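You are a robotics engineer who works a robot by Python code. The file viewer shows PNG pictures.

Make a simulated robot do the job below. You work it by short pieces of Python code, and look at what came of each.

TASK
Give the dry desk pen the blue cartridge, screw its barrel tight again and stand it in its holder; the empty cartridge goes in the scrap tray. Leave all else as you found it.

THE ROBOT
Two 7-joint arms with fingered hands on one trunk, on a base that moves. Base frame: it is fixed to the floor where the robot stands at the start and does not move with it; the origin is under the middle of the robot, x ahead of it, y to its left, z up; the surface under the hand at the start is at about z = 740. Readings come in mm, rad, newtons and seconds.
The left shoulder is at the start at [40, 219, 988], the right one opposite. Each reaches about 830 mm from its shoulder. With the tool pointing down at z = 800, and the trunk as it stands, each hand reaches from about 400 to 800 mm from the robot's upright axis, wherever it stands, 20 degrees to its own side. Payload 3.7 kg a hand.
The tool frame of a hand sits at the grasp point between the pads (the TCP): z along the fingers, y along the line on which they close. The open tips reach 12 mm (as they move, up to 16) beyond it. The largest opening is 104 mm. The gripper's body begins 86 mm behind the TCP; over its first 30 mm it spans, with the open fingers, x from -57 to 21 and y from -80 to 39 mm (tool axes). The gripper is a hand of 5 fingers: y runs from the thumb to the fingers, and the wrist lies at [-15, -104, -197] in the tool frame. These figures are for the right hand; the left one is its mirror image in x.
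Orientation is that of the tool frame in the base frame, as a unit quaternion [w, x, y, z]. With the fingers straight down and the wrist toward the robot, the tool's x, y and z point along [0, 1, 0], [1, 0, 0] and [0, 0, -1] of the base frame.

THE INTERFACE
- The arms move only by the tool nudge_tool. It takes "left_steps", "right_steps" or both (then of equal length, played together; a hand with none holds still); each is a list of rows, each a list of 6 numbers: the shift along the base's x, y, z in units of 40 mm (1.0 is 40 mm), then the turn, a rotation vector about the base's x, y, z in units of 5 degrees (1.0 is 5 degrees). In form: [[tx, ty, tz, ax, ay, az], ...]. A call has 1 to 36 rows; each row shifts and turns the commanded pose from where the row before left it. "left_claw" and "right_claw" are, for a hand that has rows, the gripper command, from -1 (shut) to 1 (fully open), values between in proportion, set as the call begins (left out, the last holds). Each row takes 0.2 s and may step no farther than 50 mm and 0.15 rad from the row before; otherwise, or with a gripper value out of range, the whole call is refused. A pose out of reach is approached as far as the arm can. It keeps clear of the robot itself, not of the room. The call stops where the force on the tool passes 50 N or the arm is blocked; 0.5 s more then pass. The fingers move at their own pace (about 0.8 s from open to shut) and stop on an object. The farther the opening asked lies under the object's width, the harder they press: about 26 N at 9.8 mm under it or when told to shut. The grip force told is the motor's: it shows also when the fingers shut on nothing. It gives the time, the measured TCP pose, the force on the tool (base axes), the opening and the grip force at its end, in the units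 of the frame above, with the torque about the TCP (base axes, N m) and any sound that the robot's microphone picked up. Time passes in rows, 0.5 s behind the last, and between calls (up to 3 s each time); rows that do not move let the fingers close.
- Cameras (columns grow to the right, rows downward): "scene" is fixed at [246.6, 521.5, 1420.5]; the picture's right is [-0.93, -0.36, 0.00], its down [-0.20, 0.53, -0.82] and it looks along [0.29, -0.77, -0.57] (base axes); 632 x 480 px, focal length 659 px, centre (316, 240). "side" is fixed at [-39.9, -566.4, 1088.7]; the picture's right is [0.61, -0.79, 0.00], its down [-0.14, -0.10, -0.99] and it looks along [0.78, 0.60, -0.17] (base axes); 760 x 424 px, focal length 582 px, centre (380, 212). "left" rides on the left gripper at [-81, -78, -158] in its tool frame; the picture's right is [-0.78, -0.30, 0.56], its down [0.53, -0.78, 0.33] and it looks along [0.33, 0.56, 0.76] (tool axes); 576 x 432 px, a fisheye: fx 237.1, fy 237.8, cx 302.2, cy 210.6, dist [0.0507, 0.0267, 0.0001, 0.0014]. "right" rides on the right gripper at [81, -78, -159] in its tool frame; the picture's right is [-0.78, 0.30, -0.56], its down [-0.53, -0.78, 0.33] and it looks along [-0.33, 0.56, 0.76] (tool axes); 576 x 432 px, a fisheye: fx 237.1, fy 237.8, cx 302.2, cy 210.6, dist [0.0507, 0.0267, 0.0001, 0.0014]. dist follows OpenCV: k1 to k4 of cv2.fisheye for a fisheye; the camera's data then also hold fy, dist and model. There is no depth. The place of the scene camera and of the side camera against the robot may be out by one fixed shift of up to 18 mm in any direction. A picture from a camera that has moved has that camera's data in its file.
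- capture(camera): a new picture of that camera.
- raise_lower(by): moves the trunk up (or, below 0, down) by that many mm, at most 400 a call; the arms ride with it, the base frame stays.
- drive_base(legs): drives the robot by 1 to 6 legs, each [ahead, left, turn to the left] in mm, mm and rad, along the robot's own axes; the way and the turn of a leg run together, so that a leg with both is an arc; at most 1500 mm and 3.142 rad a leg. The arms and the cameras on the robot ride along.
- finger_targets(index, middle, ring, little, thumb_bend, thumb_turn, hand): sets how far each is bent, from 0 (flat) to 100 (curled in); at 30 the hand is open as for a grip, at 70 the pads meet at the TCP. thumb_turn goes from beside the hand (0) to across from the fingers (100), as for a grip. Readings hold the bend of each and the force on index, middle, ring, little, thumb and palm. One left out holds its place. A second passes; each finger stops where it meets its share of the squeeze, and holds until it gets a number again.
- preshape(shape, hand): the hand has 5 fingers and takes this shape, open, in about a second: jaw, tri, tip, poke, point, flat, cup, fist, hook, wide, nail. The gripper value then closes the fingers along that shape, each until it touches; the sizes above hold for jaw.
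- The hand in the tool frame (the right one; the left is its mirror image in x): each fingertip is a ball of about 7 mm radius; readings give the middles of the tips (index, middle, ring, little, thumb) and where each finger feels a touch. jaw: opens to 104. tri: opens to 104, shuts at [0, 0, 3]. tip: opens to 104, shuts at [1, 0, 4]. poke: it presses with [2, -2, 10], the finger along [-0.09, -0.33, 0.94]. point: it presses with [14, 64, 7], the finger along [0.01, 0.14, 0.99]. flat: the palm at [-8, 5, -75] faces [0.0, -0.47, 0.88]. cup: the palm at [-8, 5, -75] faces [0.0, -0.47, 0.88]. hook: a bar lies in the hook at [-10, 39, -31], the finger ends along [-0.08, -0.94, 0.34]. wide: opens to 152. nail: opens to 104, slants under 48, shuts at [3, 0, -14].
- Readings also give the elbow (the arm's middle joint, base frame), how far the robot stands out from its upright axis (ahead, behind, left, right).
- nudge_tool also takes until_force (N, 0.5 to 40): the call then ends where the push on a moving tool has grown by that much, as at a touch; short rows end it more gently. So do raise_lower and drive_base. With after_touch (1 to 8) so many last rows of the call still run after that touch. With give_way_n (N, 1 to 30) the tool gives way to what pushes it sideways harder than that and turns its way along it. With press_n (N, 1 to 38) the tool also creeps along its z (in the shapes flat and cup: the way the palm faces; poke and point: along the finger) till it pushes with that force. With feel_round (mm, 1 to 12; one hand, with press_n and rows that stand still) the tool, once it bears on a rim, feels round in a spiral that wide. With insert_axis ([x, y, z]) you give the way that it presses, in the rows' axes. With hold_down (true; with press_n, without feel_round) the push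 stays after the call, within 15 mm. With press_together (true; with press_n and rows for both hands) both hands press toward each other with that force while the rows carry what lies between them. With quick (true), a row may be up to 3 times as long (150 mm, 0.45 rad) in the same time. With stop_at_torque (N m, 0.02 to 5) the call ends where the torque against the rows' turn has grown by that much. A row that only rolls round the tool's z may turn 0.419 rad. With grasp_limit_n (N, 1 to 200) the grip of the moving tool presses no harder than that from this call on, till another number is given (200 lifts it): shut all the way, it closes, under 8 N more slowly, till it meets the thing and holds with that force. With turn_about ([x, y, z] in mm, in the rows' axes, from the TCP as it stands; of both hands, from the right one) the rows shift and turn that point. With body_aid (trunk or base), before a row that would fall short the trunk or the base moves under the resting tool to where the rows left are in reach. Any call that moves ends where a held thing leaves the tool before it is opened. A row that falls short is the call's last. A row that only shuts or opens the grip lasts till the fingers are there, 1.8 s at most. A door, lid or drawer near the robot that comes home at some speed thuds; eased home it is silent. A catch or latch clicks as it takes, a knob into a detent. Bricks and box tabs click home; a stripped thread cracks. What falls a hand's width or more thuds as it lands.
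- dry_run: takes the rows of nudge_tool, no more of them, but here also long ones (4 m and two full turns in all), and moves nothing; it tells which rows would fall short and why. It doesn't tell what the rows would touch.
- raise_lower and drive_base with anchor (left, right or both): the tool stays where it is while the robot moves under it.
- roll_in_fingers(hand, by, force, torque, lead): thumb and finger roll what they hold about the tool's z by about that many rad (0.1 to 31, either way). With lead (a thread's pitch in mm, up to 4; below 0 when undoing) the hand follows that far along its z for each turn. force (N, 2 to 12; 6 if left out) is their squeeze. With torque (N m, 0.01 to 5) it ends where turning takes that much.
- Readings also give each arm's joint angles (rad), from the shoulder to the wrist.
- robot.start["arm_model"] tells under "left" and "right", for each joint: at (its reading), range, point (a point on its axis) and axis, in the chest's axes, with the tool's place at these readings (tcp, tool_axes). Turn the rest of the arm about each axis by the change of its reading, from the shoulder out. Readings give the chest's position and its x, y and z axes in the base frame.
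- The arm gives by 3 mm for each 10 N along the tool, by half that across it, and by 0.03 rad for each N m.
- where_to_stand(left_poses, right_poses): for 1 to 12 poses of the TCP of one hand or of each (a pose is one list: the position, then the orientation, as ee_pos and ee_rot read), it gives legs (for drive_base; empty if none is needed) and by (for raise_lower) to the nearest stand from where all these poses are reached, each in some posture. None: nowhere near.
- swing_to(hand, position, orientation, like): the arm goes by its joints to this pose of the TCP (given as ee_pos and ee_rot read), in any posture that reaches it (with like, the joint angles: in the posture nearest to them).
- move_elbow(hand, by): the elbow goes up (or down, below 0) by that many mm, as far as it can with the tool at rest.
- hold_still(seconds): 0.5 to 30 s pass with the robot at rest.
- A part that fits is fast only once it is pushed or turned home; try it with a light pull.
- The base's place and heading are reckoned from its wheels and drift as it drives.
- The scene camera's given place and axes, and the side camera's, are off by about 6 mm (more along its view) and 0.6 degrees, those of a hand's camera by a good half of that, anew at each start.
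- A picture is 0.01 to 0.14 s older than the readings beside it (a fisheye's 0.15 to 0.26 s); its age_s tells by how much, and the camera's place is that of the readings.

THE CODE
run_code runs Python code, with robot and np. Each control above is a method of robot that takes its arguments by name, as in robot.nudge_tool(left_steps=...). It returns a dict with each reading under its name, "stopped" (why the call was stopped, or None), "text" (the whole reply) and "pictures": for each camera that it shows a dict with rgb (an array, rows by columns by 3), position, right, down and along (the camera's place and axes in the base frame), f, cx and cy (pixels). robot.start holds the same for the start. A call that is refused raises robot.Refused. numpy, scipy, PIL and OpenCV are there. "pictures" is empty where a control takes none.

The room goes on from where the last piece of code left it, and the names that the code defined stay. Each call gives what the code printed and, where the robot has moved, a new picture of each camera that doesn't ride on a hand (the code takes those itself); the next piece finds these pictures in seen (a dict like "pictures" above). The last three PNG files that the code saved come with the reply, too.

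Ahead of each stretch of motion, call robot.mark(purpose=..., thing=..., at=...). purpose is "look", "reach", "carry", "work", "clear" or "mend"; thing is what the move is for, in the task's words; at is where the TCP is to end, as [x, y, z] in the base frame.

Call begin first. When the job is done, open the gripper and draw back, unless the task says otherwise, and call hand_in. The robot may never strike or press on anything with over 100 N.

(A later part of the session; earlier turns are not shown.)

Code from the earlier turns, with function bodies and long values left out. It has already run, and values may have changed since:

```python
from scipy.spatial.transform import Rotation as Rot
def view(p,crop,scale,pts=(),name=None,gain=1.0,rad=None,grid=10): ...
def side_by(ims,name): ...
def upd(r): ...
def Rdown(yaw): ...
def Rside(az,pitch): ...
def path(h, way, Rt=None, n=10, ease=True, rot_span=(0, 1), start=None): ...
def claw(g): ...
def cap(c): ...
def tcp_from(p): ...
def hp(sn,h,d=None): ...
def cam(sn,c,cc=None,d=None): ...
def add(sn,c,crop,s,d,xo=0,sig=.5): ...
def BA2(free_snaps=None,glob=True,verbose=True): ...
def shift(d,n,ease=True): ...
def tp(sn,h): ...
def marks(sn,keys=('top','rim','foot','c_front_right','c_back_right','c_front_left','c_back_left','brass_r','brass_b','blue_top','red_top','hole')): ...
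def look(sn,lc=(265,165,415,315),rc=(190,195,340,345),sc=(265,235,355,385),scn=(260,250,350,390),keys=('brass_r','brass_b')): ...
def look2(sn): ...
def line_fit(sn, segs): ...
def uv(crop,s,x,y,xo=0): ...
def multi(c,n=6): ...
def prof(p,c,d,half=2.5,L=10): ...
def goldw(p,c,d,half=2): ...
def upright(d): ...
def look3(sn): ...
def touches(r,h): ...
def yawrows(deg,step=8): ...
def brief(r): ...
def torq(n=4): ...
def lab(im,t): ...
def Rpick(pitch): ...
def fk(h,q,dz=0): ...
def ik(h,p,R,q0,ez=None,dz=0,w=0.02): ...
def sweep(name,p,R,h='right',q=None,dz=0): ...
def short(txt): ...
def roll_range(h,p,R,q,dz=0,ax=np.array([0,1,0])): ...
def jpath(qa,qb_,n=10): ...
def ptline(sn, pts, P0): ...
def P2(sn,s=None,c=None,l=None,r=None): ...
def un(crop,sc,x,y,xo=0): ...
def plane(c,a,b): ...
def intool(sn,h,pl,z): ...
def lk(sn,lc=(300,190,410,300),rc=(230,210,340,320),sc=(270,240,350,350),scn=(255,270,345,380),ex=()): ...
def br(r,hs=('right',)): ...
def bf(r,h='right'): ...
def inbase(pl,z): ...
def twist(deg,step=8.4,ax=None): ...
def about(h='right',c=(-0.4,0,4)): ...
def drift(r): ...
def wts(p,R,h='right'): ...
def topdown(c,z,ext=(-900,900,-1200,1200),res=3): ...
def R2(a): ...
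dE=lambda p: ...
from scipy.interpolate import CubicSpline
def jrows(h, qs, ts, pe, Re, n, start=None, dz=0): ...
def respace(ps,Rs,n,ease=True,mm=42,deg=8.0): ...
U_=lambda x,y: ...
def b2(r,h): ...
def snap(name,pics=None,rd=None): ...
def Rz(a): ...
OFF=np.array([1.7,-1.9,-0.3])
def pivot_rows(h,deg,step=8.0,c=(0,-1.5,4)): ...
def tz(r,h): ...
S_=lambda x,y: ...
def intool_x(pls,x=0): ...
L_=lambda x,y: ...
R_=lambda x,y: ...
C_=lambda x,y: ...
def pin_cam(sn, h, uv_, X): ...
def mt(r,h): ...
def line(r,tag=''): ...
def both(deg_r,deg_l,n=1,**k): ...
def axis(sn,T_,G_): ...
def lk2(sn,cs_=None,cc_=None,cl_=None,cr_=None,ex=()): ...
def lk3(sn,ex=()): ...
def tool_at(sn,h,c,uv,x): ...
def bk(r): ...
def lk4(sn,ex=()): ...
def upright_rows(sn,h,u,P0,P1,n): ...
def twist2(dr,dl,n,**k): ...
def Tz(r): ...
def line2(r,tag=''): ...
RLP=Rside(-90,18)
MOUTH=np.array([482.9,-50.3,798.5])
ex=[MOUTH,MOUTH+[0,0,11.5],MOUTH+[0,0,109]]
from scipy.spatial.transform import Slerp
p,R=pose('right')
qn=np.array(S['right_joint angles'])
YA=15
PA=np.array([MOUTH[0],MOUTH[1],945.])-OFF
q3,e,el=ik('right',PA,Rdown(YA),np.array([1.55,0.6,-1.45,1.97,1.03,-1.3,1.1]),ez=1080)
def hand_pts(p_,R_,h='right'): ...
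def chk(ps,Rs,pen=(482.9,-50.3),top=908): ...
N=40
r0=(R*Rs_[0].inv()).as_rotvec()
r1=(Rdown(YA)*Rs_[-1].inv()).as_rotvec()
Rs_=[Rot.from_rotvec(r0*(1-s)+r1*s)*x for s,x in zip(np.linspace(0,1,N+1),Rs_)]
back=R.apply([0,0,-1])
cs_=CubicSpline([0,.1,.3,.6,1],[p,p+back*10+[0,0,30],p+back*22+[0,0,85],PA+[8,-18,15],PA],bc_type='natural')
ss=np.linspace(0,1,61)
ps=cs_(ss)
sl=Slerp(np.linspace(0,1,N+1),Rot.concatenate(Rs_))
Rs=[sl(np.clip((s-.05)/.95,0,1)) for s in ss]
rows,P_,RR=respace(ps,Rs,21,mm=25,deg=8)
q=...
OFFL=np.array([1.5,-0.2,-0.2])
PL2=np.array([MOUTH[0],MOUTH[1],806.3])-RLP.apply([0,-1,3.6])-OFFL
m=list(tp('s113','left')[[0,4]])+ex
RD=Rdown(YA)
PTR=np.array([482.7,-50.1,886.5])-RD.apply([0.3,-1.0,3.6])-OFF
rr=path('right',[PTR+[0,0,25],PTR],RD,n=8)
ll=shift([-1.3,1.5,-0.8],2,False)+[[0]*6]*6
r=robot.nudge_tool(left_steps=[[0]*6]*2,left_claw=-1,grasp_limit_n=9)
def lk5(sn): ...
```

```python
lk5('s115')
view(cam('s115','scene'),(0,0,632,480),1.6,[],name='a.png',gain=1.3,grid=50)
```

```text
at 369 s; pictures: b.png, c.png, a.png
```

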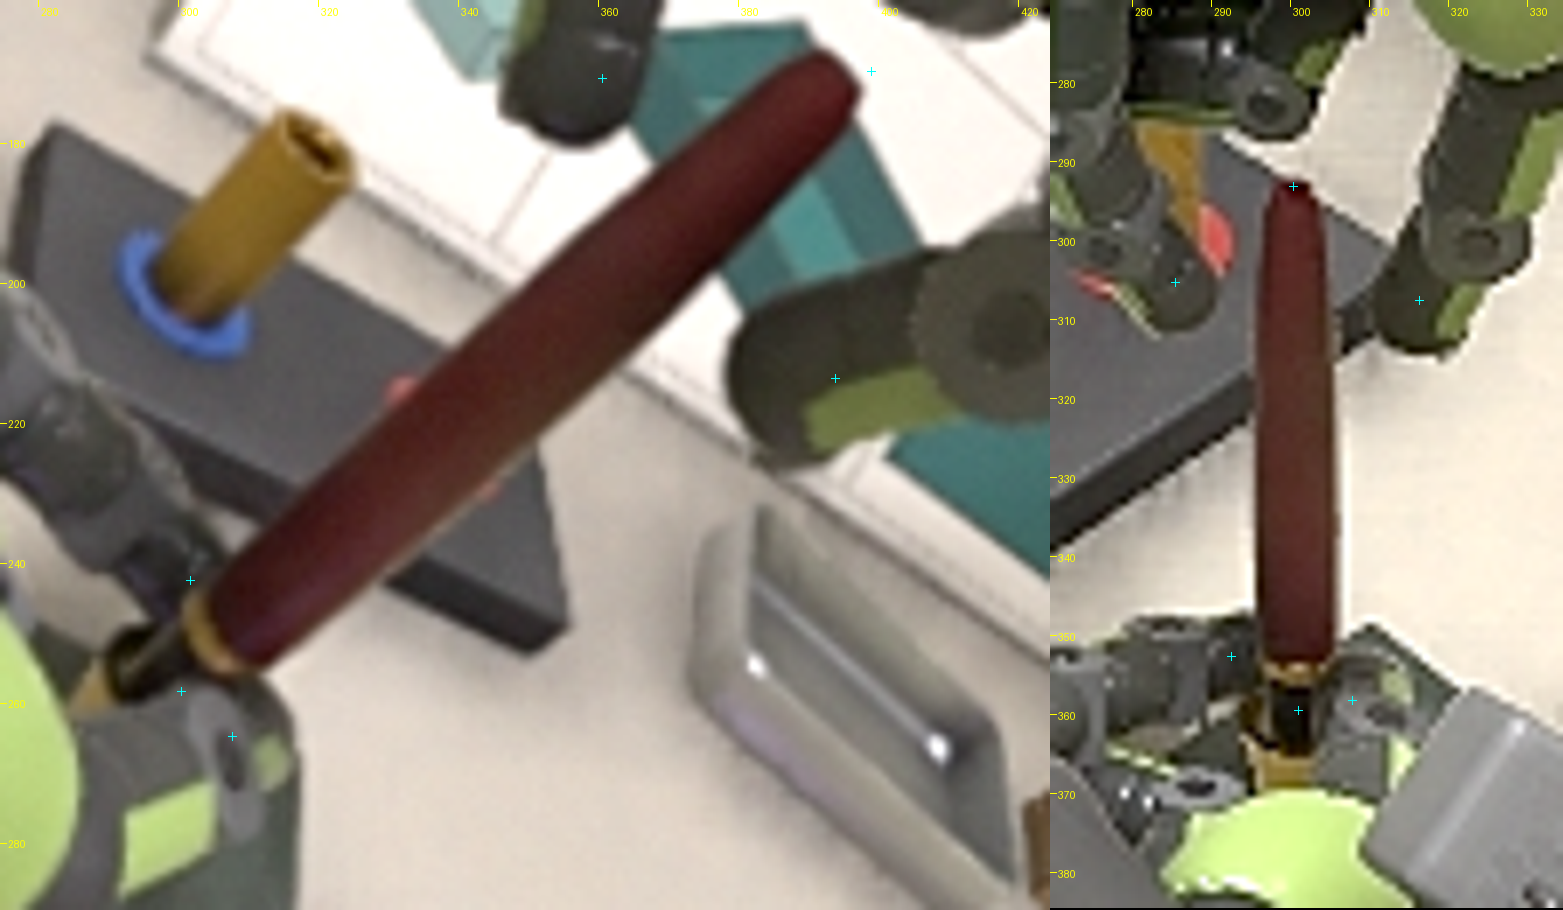

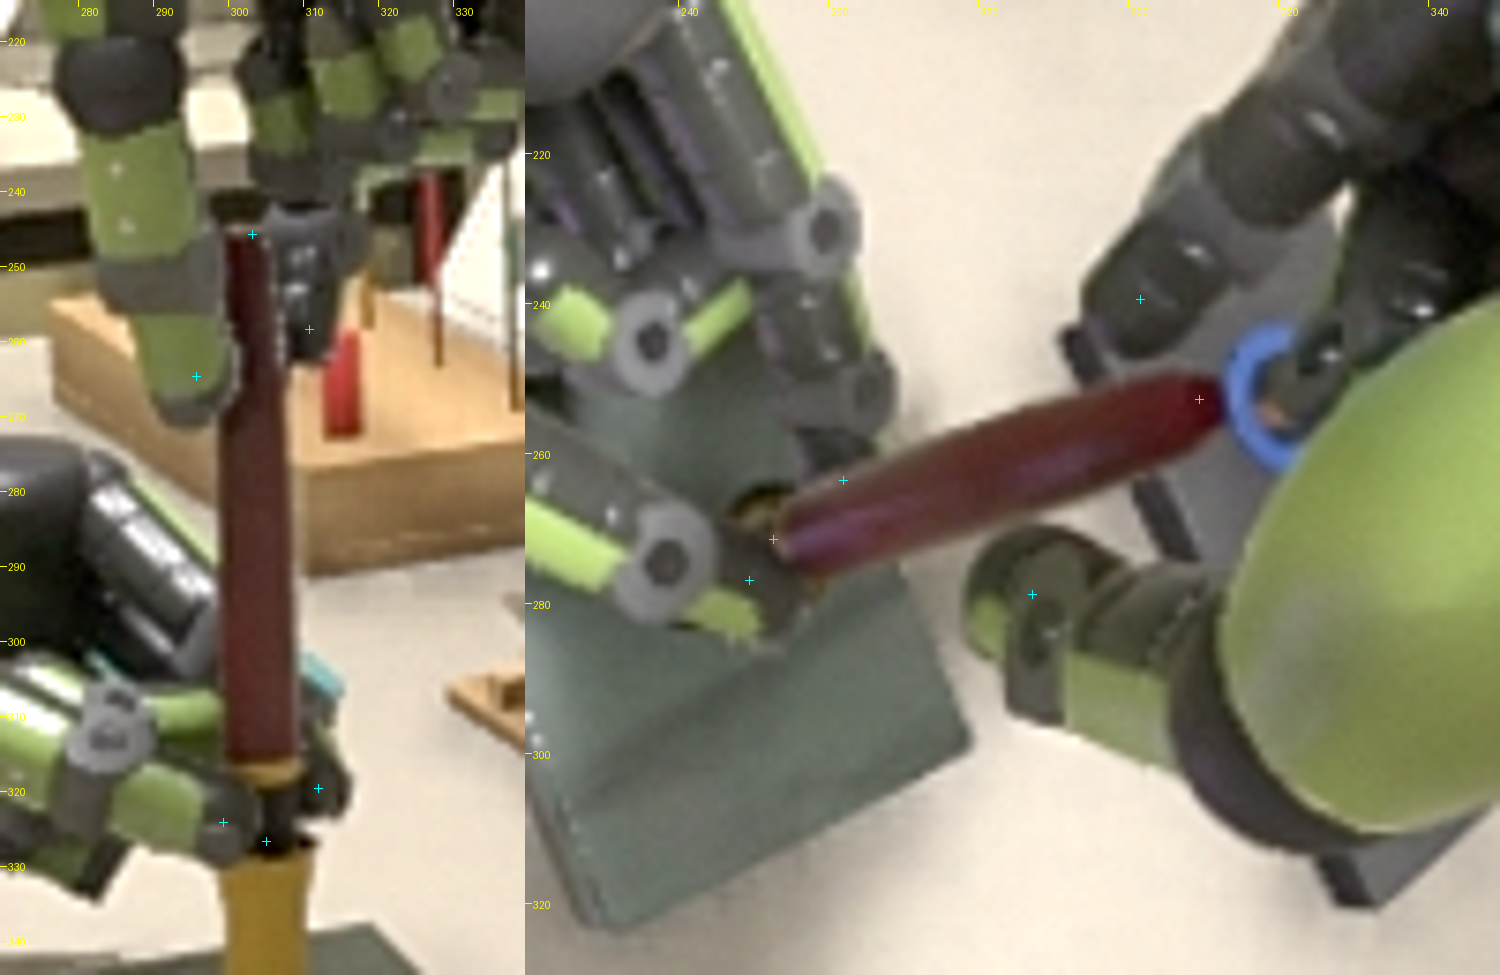

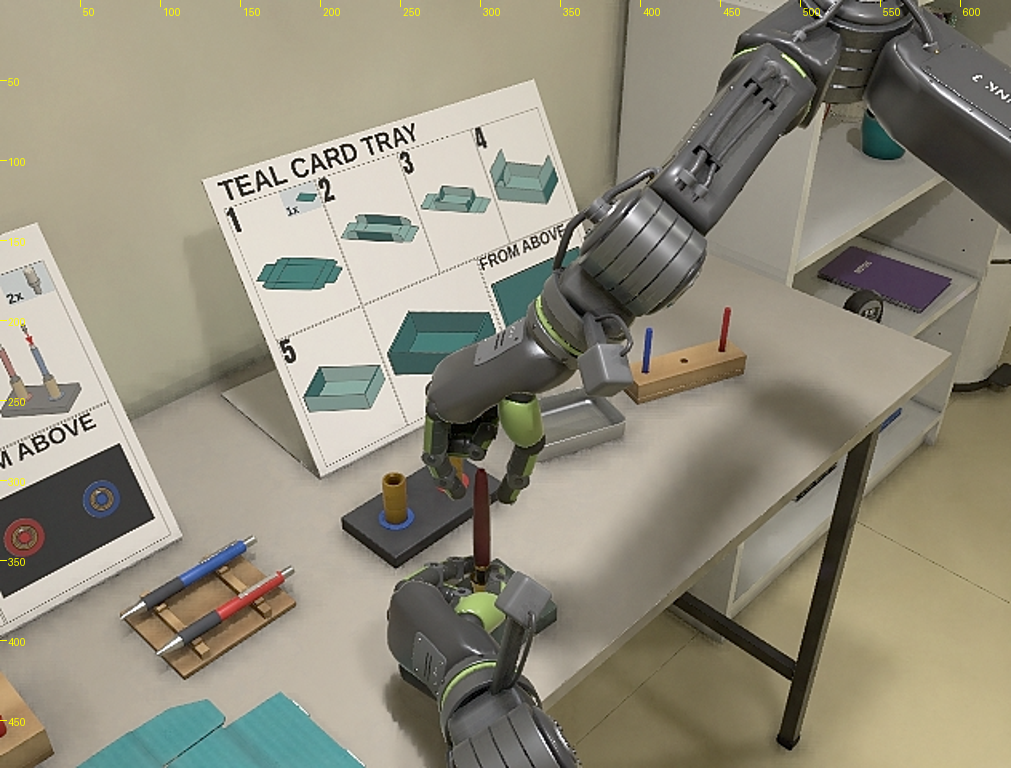

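```python
robot.mark(purpose='work',thing='pen barrel',at=[481.4,-48.5,891])
r=robot.nudge_tool(left_steps=[[0]*6],left_claw=-1,grasp_limit_n=13);upd(r);b2(r,'left')
r=robot.roll_in_fingers(hand='right',by=-3.1,force=10,lead=-1.0);upd(r)
print(r['text'][:900]);b2(r,'left');b2(r,'right')
lk5('s116')
```

```text
t 369.8  l [483.2, -46.0, 805.8] F [-0.15, 0.03, 0.04] T [0.03, 0.04, 0.03] ff [11.6, 12.2] tips [[-0.8, 10.1, 3.6], [0.9, -10.9, 3.0]] tch [[-0.6, 3.8, 4.1], [0.2, -6.4, 2.6]] []
time_s: 382.9
left_ee_pos: [481.6, -45.2, 806.7]
left_ee_rot: [0.416, 0.572, 0.572, -0.416]
left_contact_force: [-0.6, -0.1, -0.1]
left_mean force: [0.11, 0.13, 0.15]
left_torque: [-0.01, 0.0, 0.01]
left_finger_gap: 5.7
left_finger_force: 13.6
left_shape: tip
left_bend: [68.0, 100.0, 100.0, 100.0, 67.0, 100.0]
left_finger forces: [12.2, 0.0, 0.0, 0.0, 12.3, 0.0]
left_fingertips: [[-0.8, 7.8, 3.8], [7.3, -1.1, -58.3], [25.5, -3.5, -65.0], [37.2, -6.0, -69.9], [0.9, -10.9, 3.0]]
left_touch: [[0.2, 4.1, 3.4], -, -, -, [-0.6, -6.2, 2.7]]
left_joint angles: [0.304, 0.33, -0.576, 1.822, 0.88, -0.607, 0.963]
left_elbow: [147.9, 314.3, 783.8]
right_ee_pos: [483.7, -49.2, 893.1]
right_ee_rot: [0.001, 0.782, -0.623, -0.002]
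right_contact_force: [0.1, 0.7, -0.9]
right_mean force: [-0.18, -0.1, -0.07]
right_torque: [0.0, -0.04, -0.03]
right_finger_gap: 12.8
right_finger_force: 0.0
right_shape: tip
r
t 382.9  l [481.6, -45.2, 806.7] F [0.11, 0.13, 0.15] T [-0.01, 0.0, 0.01] ff [12.2, 12.3] tips [[-0.8, 7.8, 3.8], [0.9, -10.9, 3.0]] tch [[0.2, 4.1, 3.4], [-0.6, -6.2, 2.7]] []
t 382.9  r [483.7, -49.2, 893.1] F [-0.18, -0.1, -0.07] T [0.0, -0.04, -0.03] ff [0.0, 0.0] tips [[0.9, 12.7, 3.6], [0.0, -14.0, 3.0]] tch [] []
at 383 s; pictures: scene, side, b.png, c.png
```

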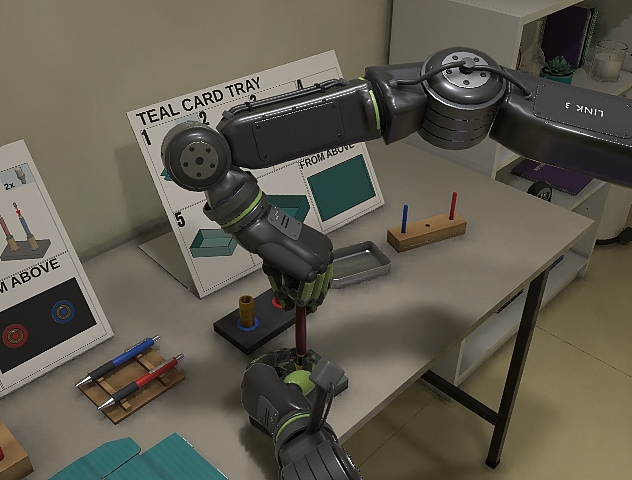

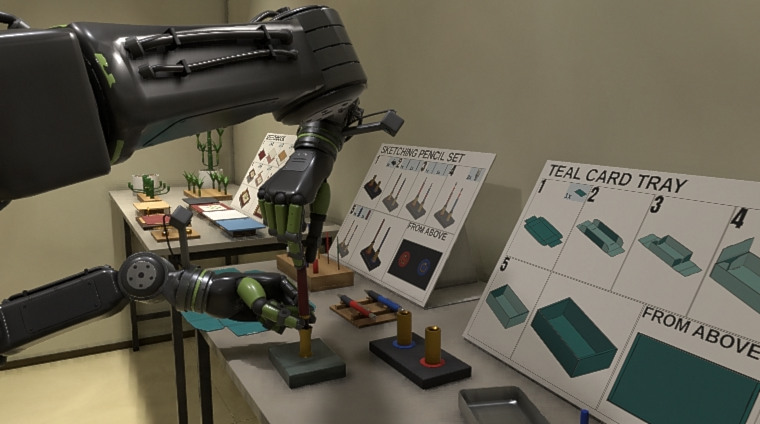

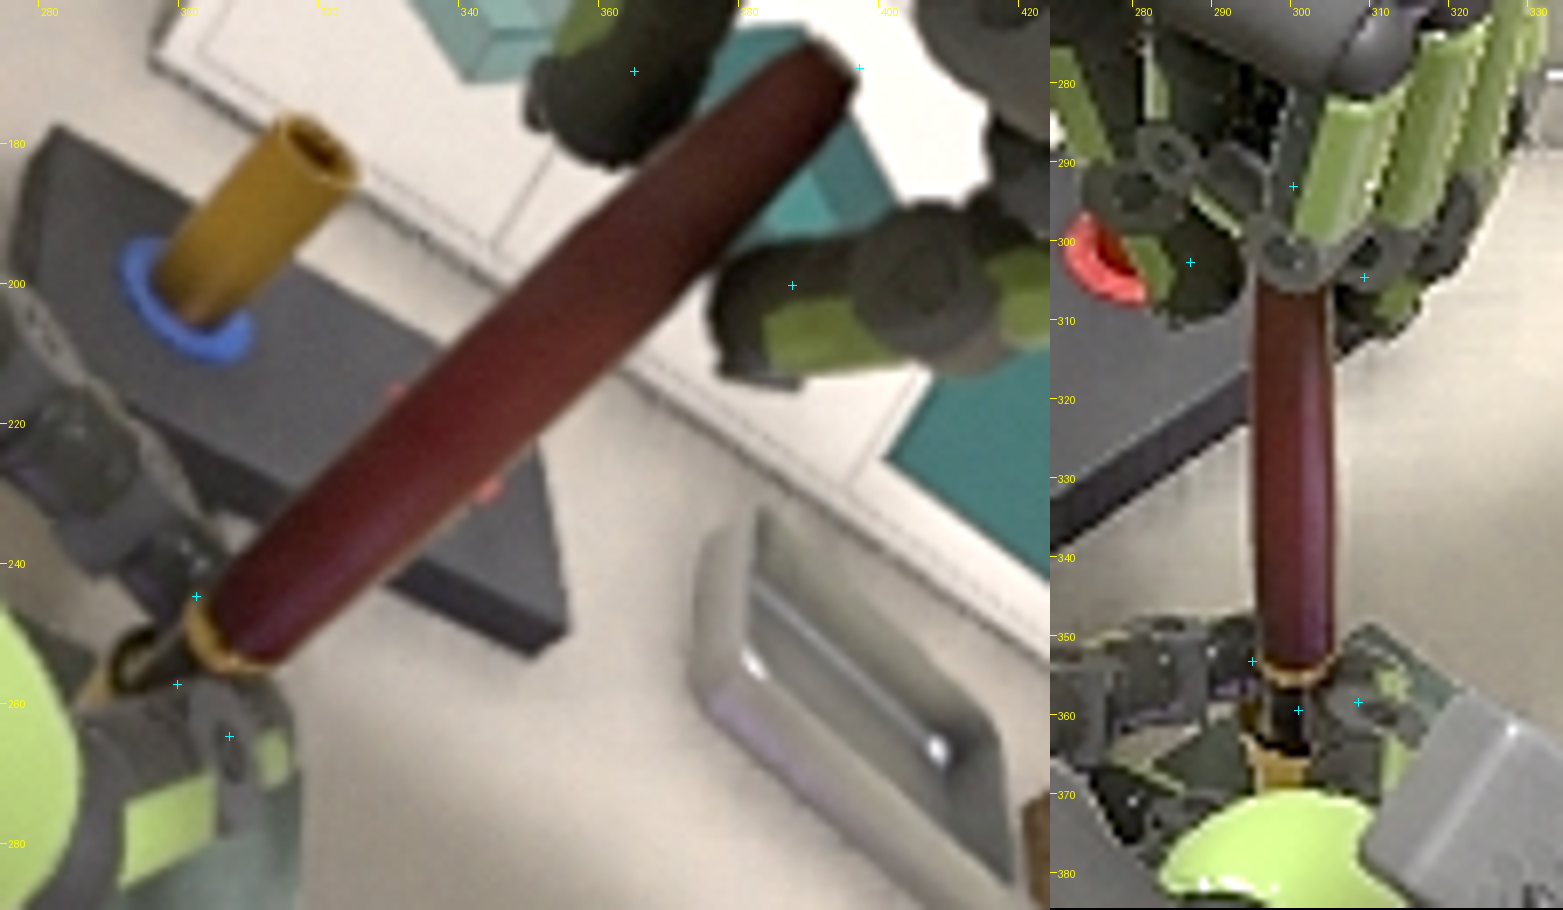

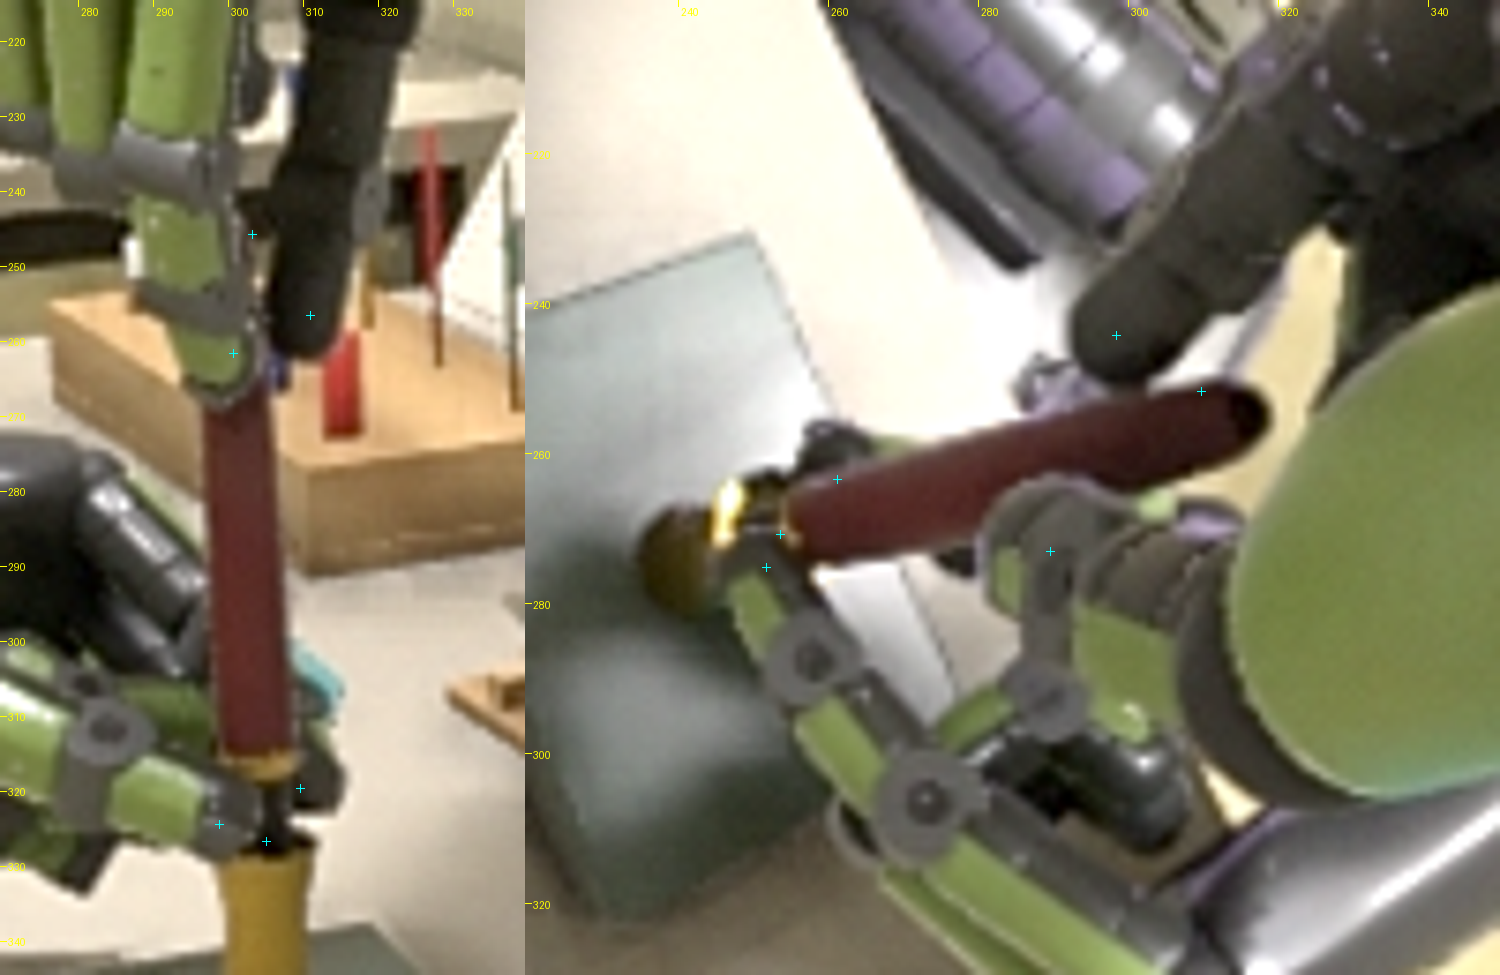

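```python
print(r['text'][880:])
print([k for k in r.keys()])
a=view(cam('s115','left'),(290,235,325,270),25,[],gain=2.2,grid=5);b=view(cam('s116','left'),(290,235,325,270),25,[],gain=2.2,grid=5);side_by([a,b],'a.png')
a=view(cam('s115','side'),(290,305,320,335),28,[],gain=2.2,grid=5);b=view(cam('s116','side'),(290,305,320,335),28,[],gain=2.2,grid=5);side_by([a,b],'b.png')
```

```text
0
right_shape: tip
right_bend: [65.0, 100.0, 100.0, 100.0, 66.0, 100.0]
right_finger forces: [0.0, 0.1, 0.0, 0.0, 0.0, 0.0]
right_fingertips: [[0.9, 12.7, 3.6], [-7.6, -2.8, -57.1], [-24.7, -5.5, -63.8], [-36.7, -6.2, -68.8], [0.0, -14.0, 3.0]]
right_joint angles: [1.758, -0.026, -1.955, 0.763, 2.309, -2.012, -2.588]
right_elbow: [348.1, -186.1, 1120.4]
trunk travel left (down, up): [-305.0, 166.0]
robot x, y, heading: [-1.5, 3.5, -0.001]
stands out: [647.0, 396.0, 383.0, 278.0]
chest position: [0.0, 4.0, 1067.7]
chest axes: [[1.0, -0.0053, -0.0019], [0.0053, 1.0, -0.0005], [0.0019, 0.0005, 1.0]]
fingers rolled: -3.107
strokes: 2
['stopped', 'text', 'time_s', 'left_ee_pos', 'left_ee_rot', 'left_contact_force', 'left_mean force', 'left_torque', 'left_finger_gap', 'left_finger_force', 'left_shape', 'left_bend', 'left_finger forces', 'left_fingertips', 'left_touch', 'left_joint angles', 'left_elbow', 'right_ee_pos', 'right_ee_rot', 'right_contact_force', 'right_mean force', 'right_torque', 'right_finger_gap', 'right_finger_force', 'right_shape', 'right_bend', 'right_finger forces', 'right_fingertips', 'right_joint angles', 'right_elbow', 'trunk travel left (down, up)', 'robot x, y, heading', 'stands out', 'chest position', 'chest axes', 'fingers rolled', 'strokes', 'pictures']
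at 383 s; pictures: a.png, b.png
```

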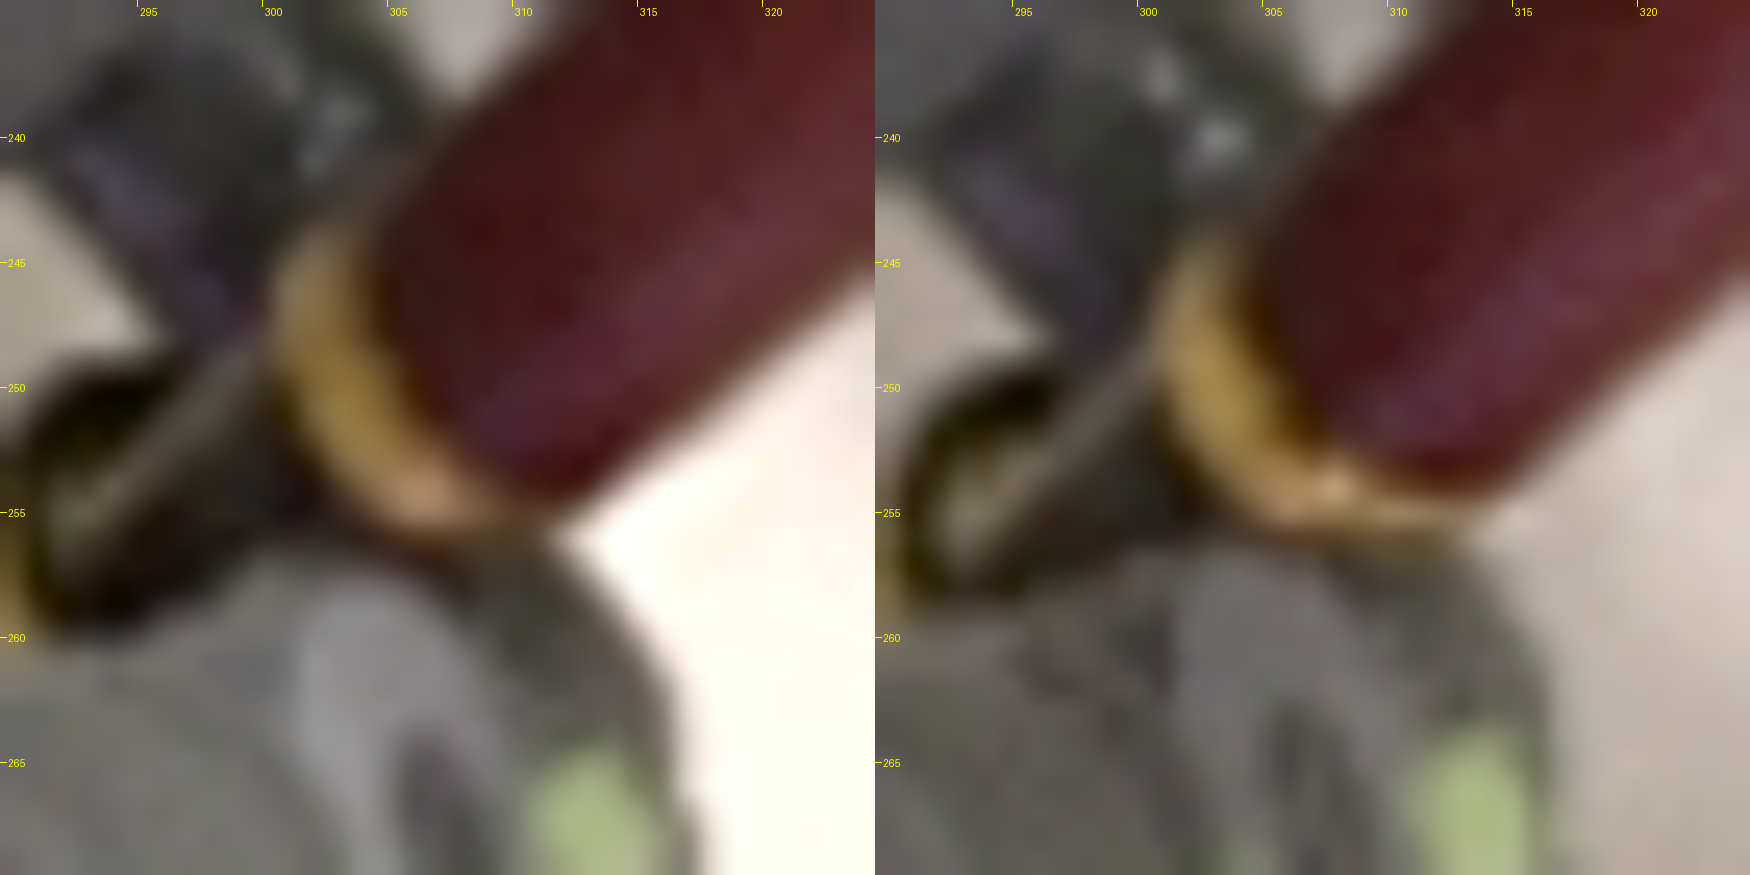

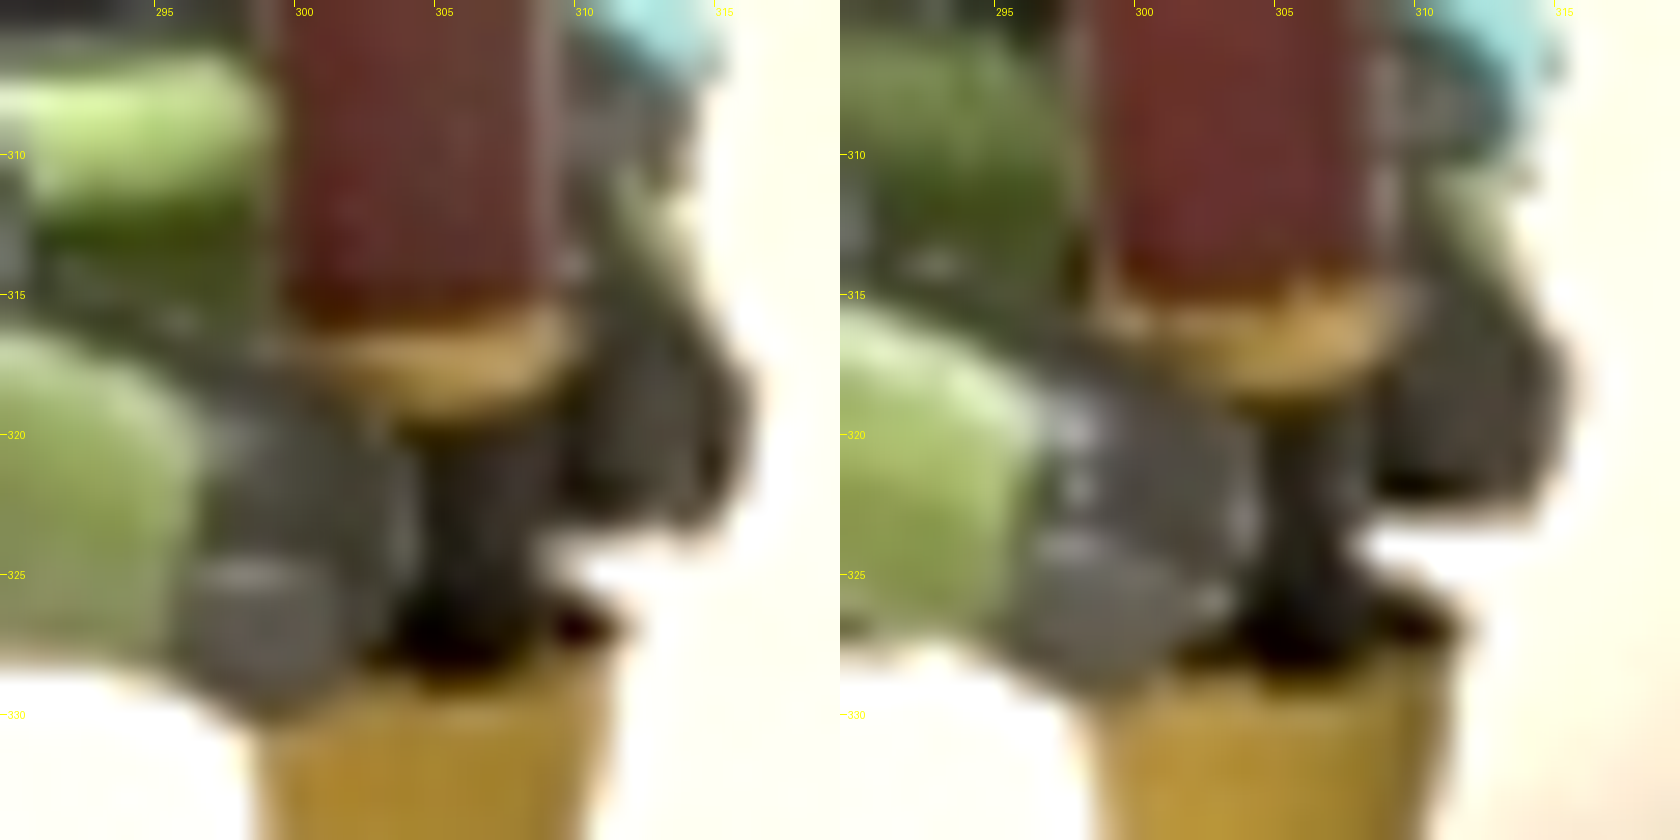

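```python
r=robot.roll_in_fingers(hand='right',by=-6.3,force=9,lead=-1.0);upd(r)
print([ (k,r[k]) for k in('stopped','fingers rolled','strokes','right_joint angles','right_ee_rot','right_finger_gap')],r['text'].split('\n')[-3:]);b2(r,'left');b2(r,'right')
lk5('s117')
a=view(cam('s117','left'),(290,235,325,270),25,[],gain=2.2,grid=5);b=view(cam('s117','side'),(290,305,320,335),29,[],gain=2.2,grid=5);side_by([a,b],'a.png')
```

```text
[('stopped', 'the grip shut on nothing'), ('fingers rolled', -0.716), ('strokes', 1), ('right_joint angles', [1.789, 0.621, -1.805, 1.623, 2.1, -0.887, -0.618]), ('right_ee_rot', [0.003, 0.068, 0.998, 0.004]), ('right_finger_gap', 0.0)] ['fingers rolled: -0.716', 'strokes: 1', 'stopped: the grip shut on nothing']
t 401.5 the grip shut on nothing l [480.6, -46.6, 806.9] F [-0.22, -2.7, 0.36] T [0.01, 0.0, 0.03] ff [2.1, 0.1] tips [[-5.7, 1.5, 1.9], [-0.8, -4.3, 1.4]] tch [[-5.1, 6.6, -15.2]] []
t 401.5 the grip shut on nothing r [484.9, -51.3, 893.9] F [0.04, 0.01, -0.15] T [0.0, 0.01, -0.02] ff [0.1, 0.0] tips [[2.2, 4.4, 3.2], [-0.7, -5.2, 3.2]] tch [] []
at 402 s; pictures: scene, side, b.png, c.png, a.png
```

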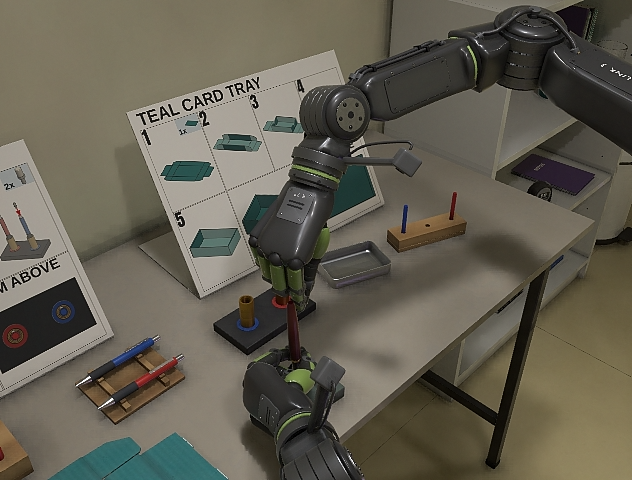

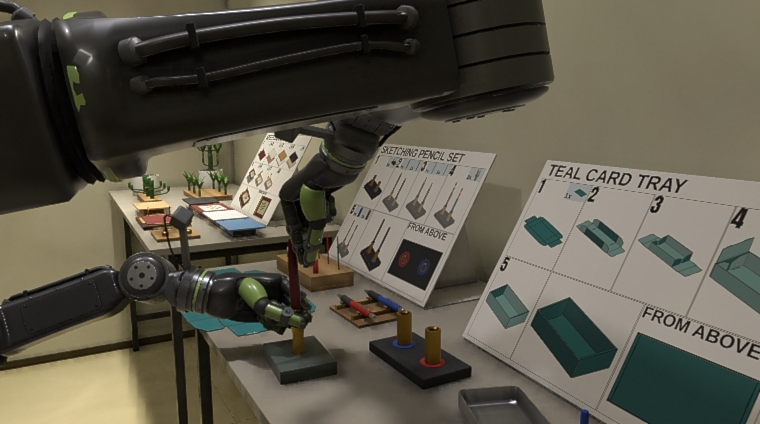

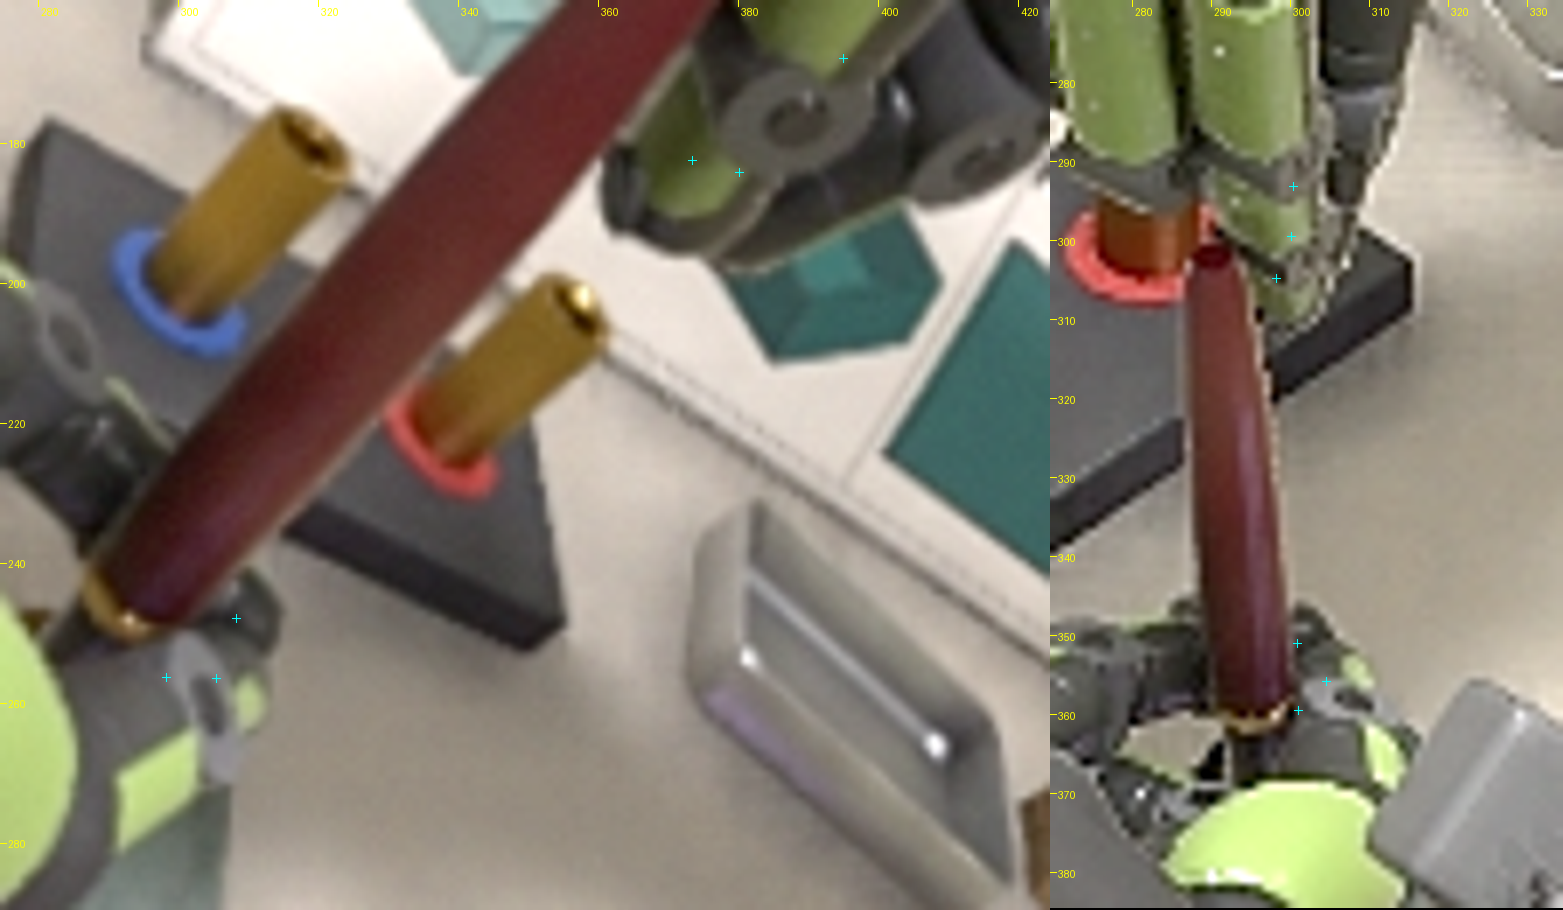

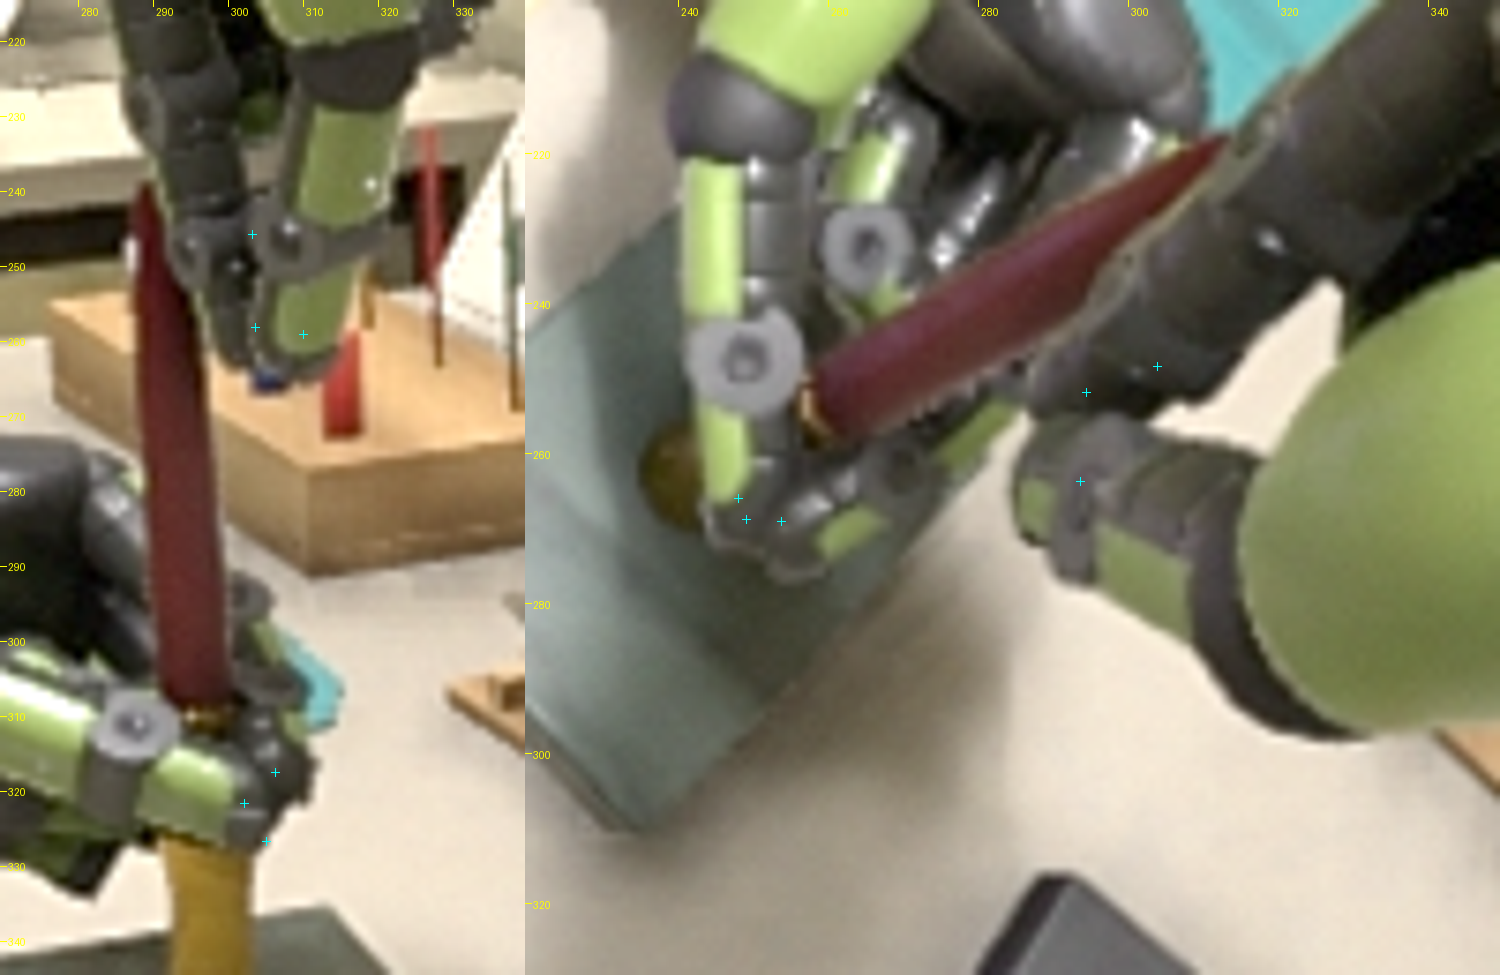

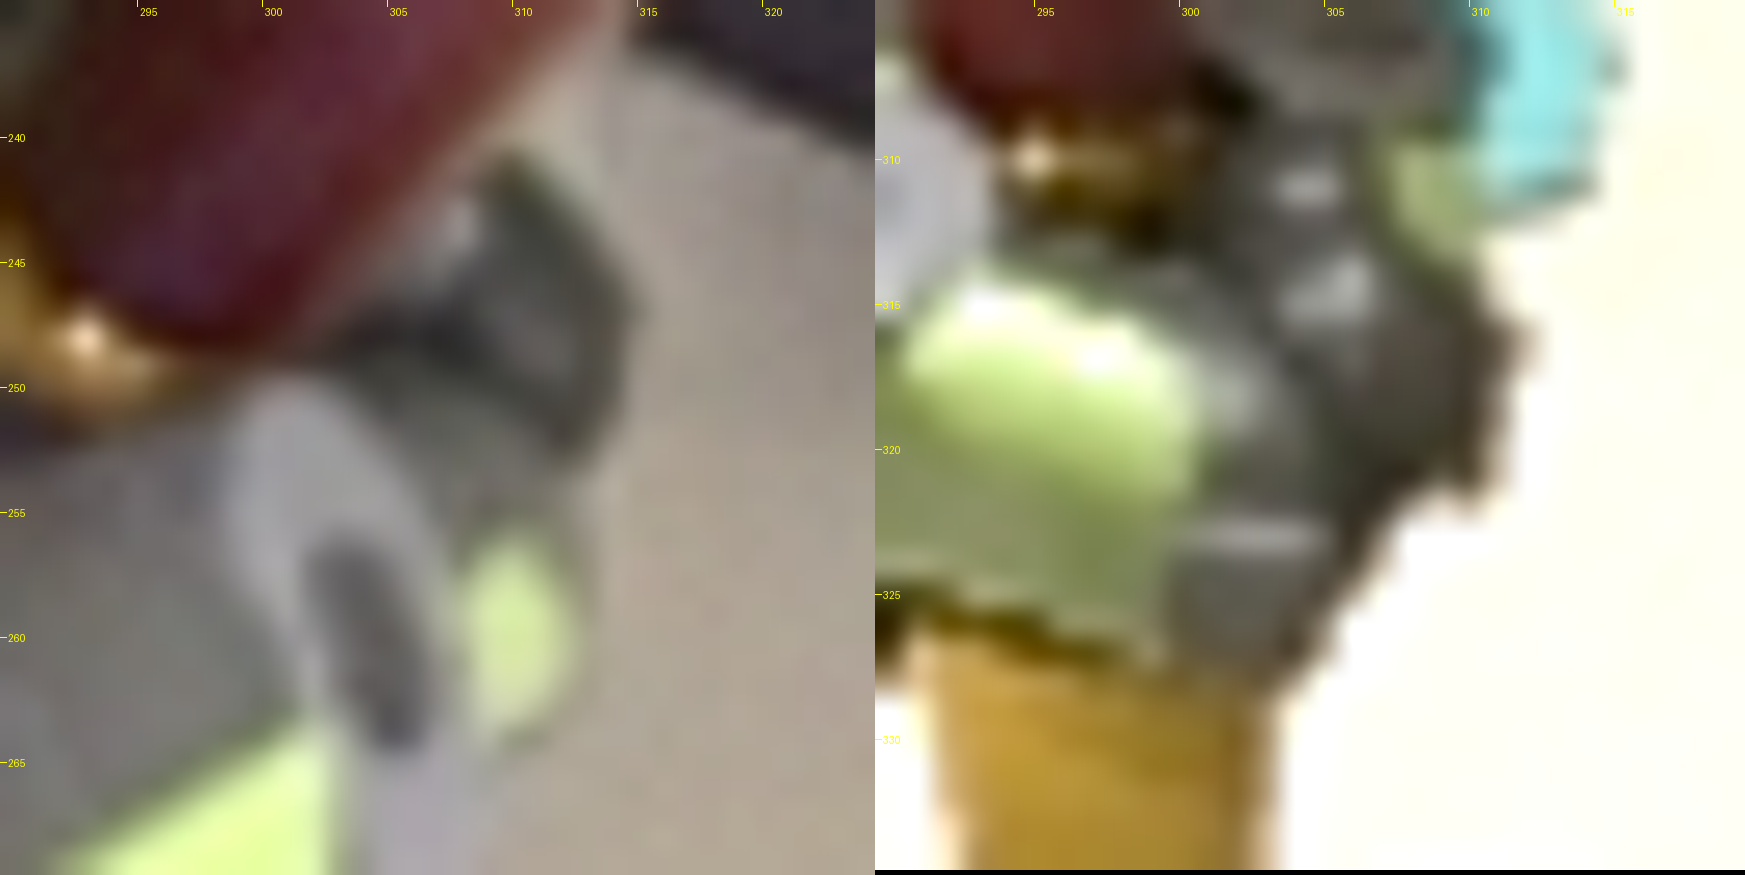

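```python
sn='s117'
side_by([view(cam(sn,'side'),(255,290,345,390),9,[MOUTH],gain=1.6,grid=10),view(cam('s116','side'),(255,290,345,390),9,[MOUTH],gain=1.6,grid=10)],'a.png')
view(cam(sn,'left'),(200,100,460,340),4,[],gain=1.6,grid=20,name='b.png')
view(cam(sn,'right'),(170,150,370,350),5,[],gain=1.6,grid=20,name='c.png')
print(r['left_fingertips'],r['left_bend'],r['left_finger_force'])
```

```text
[[-5.7, 1.5, 1.9], [7.3, -1.1, -58.3], [25.5, -3.5, -65.0], [37.2, -6.0, -69.9], [-0.8, -4.3, 1.4]] [72.0, 100.0, 100.0, 100.0, 69.0, 100.0] 13.3
at 402 s; pictures: a.png, b.png, c.png
```

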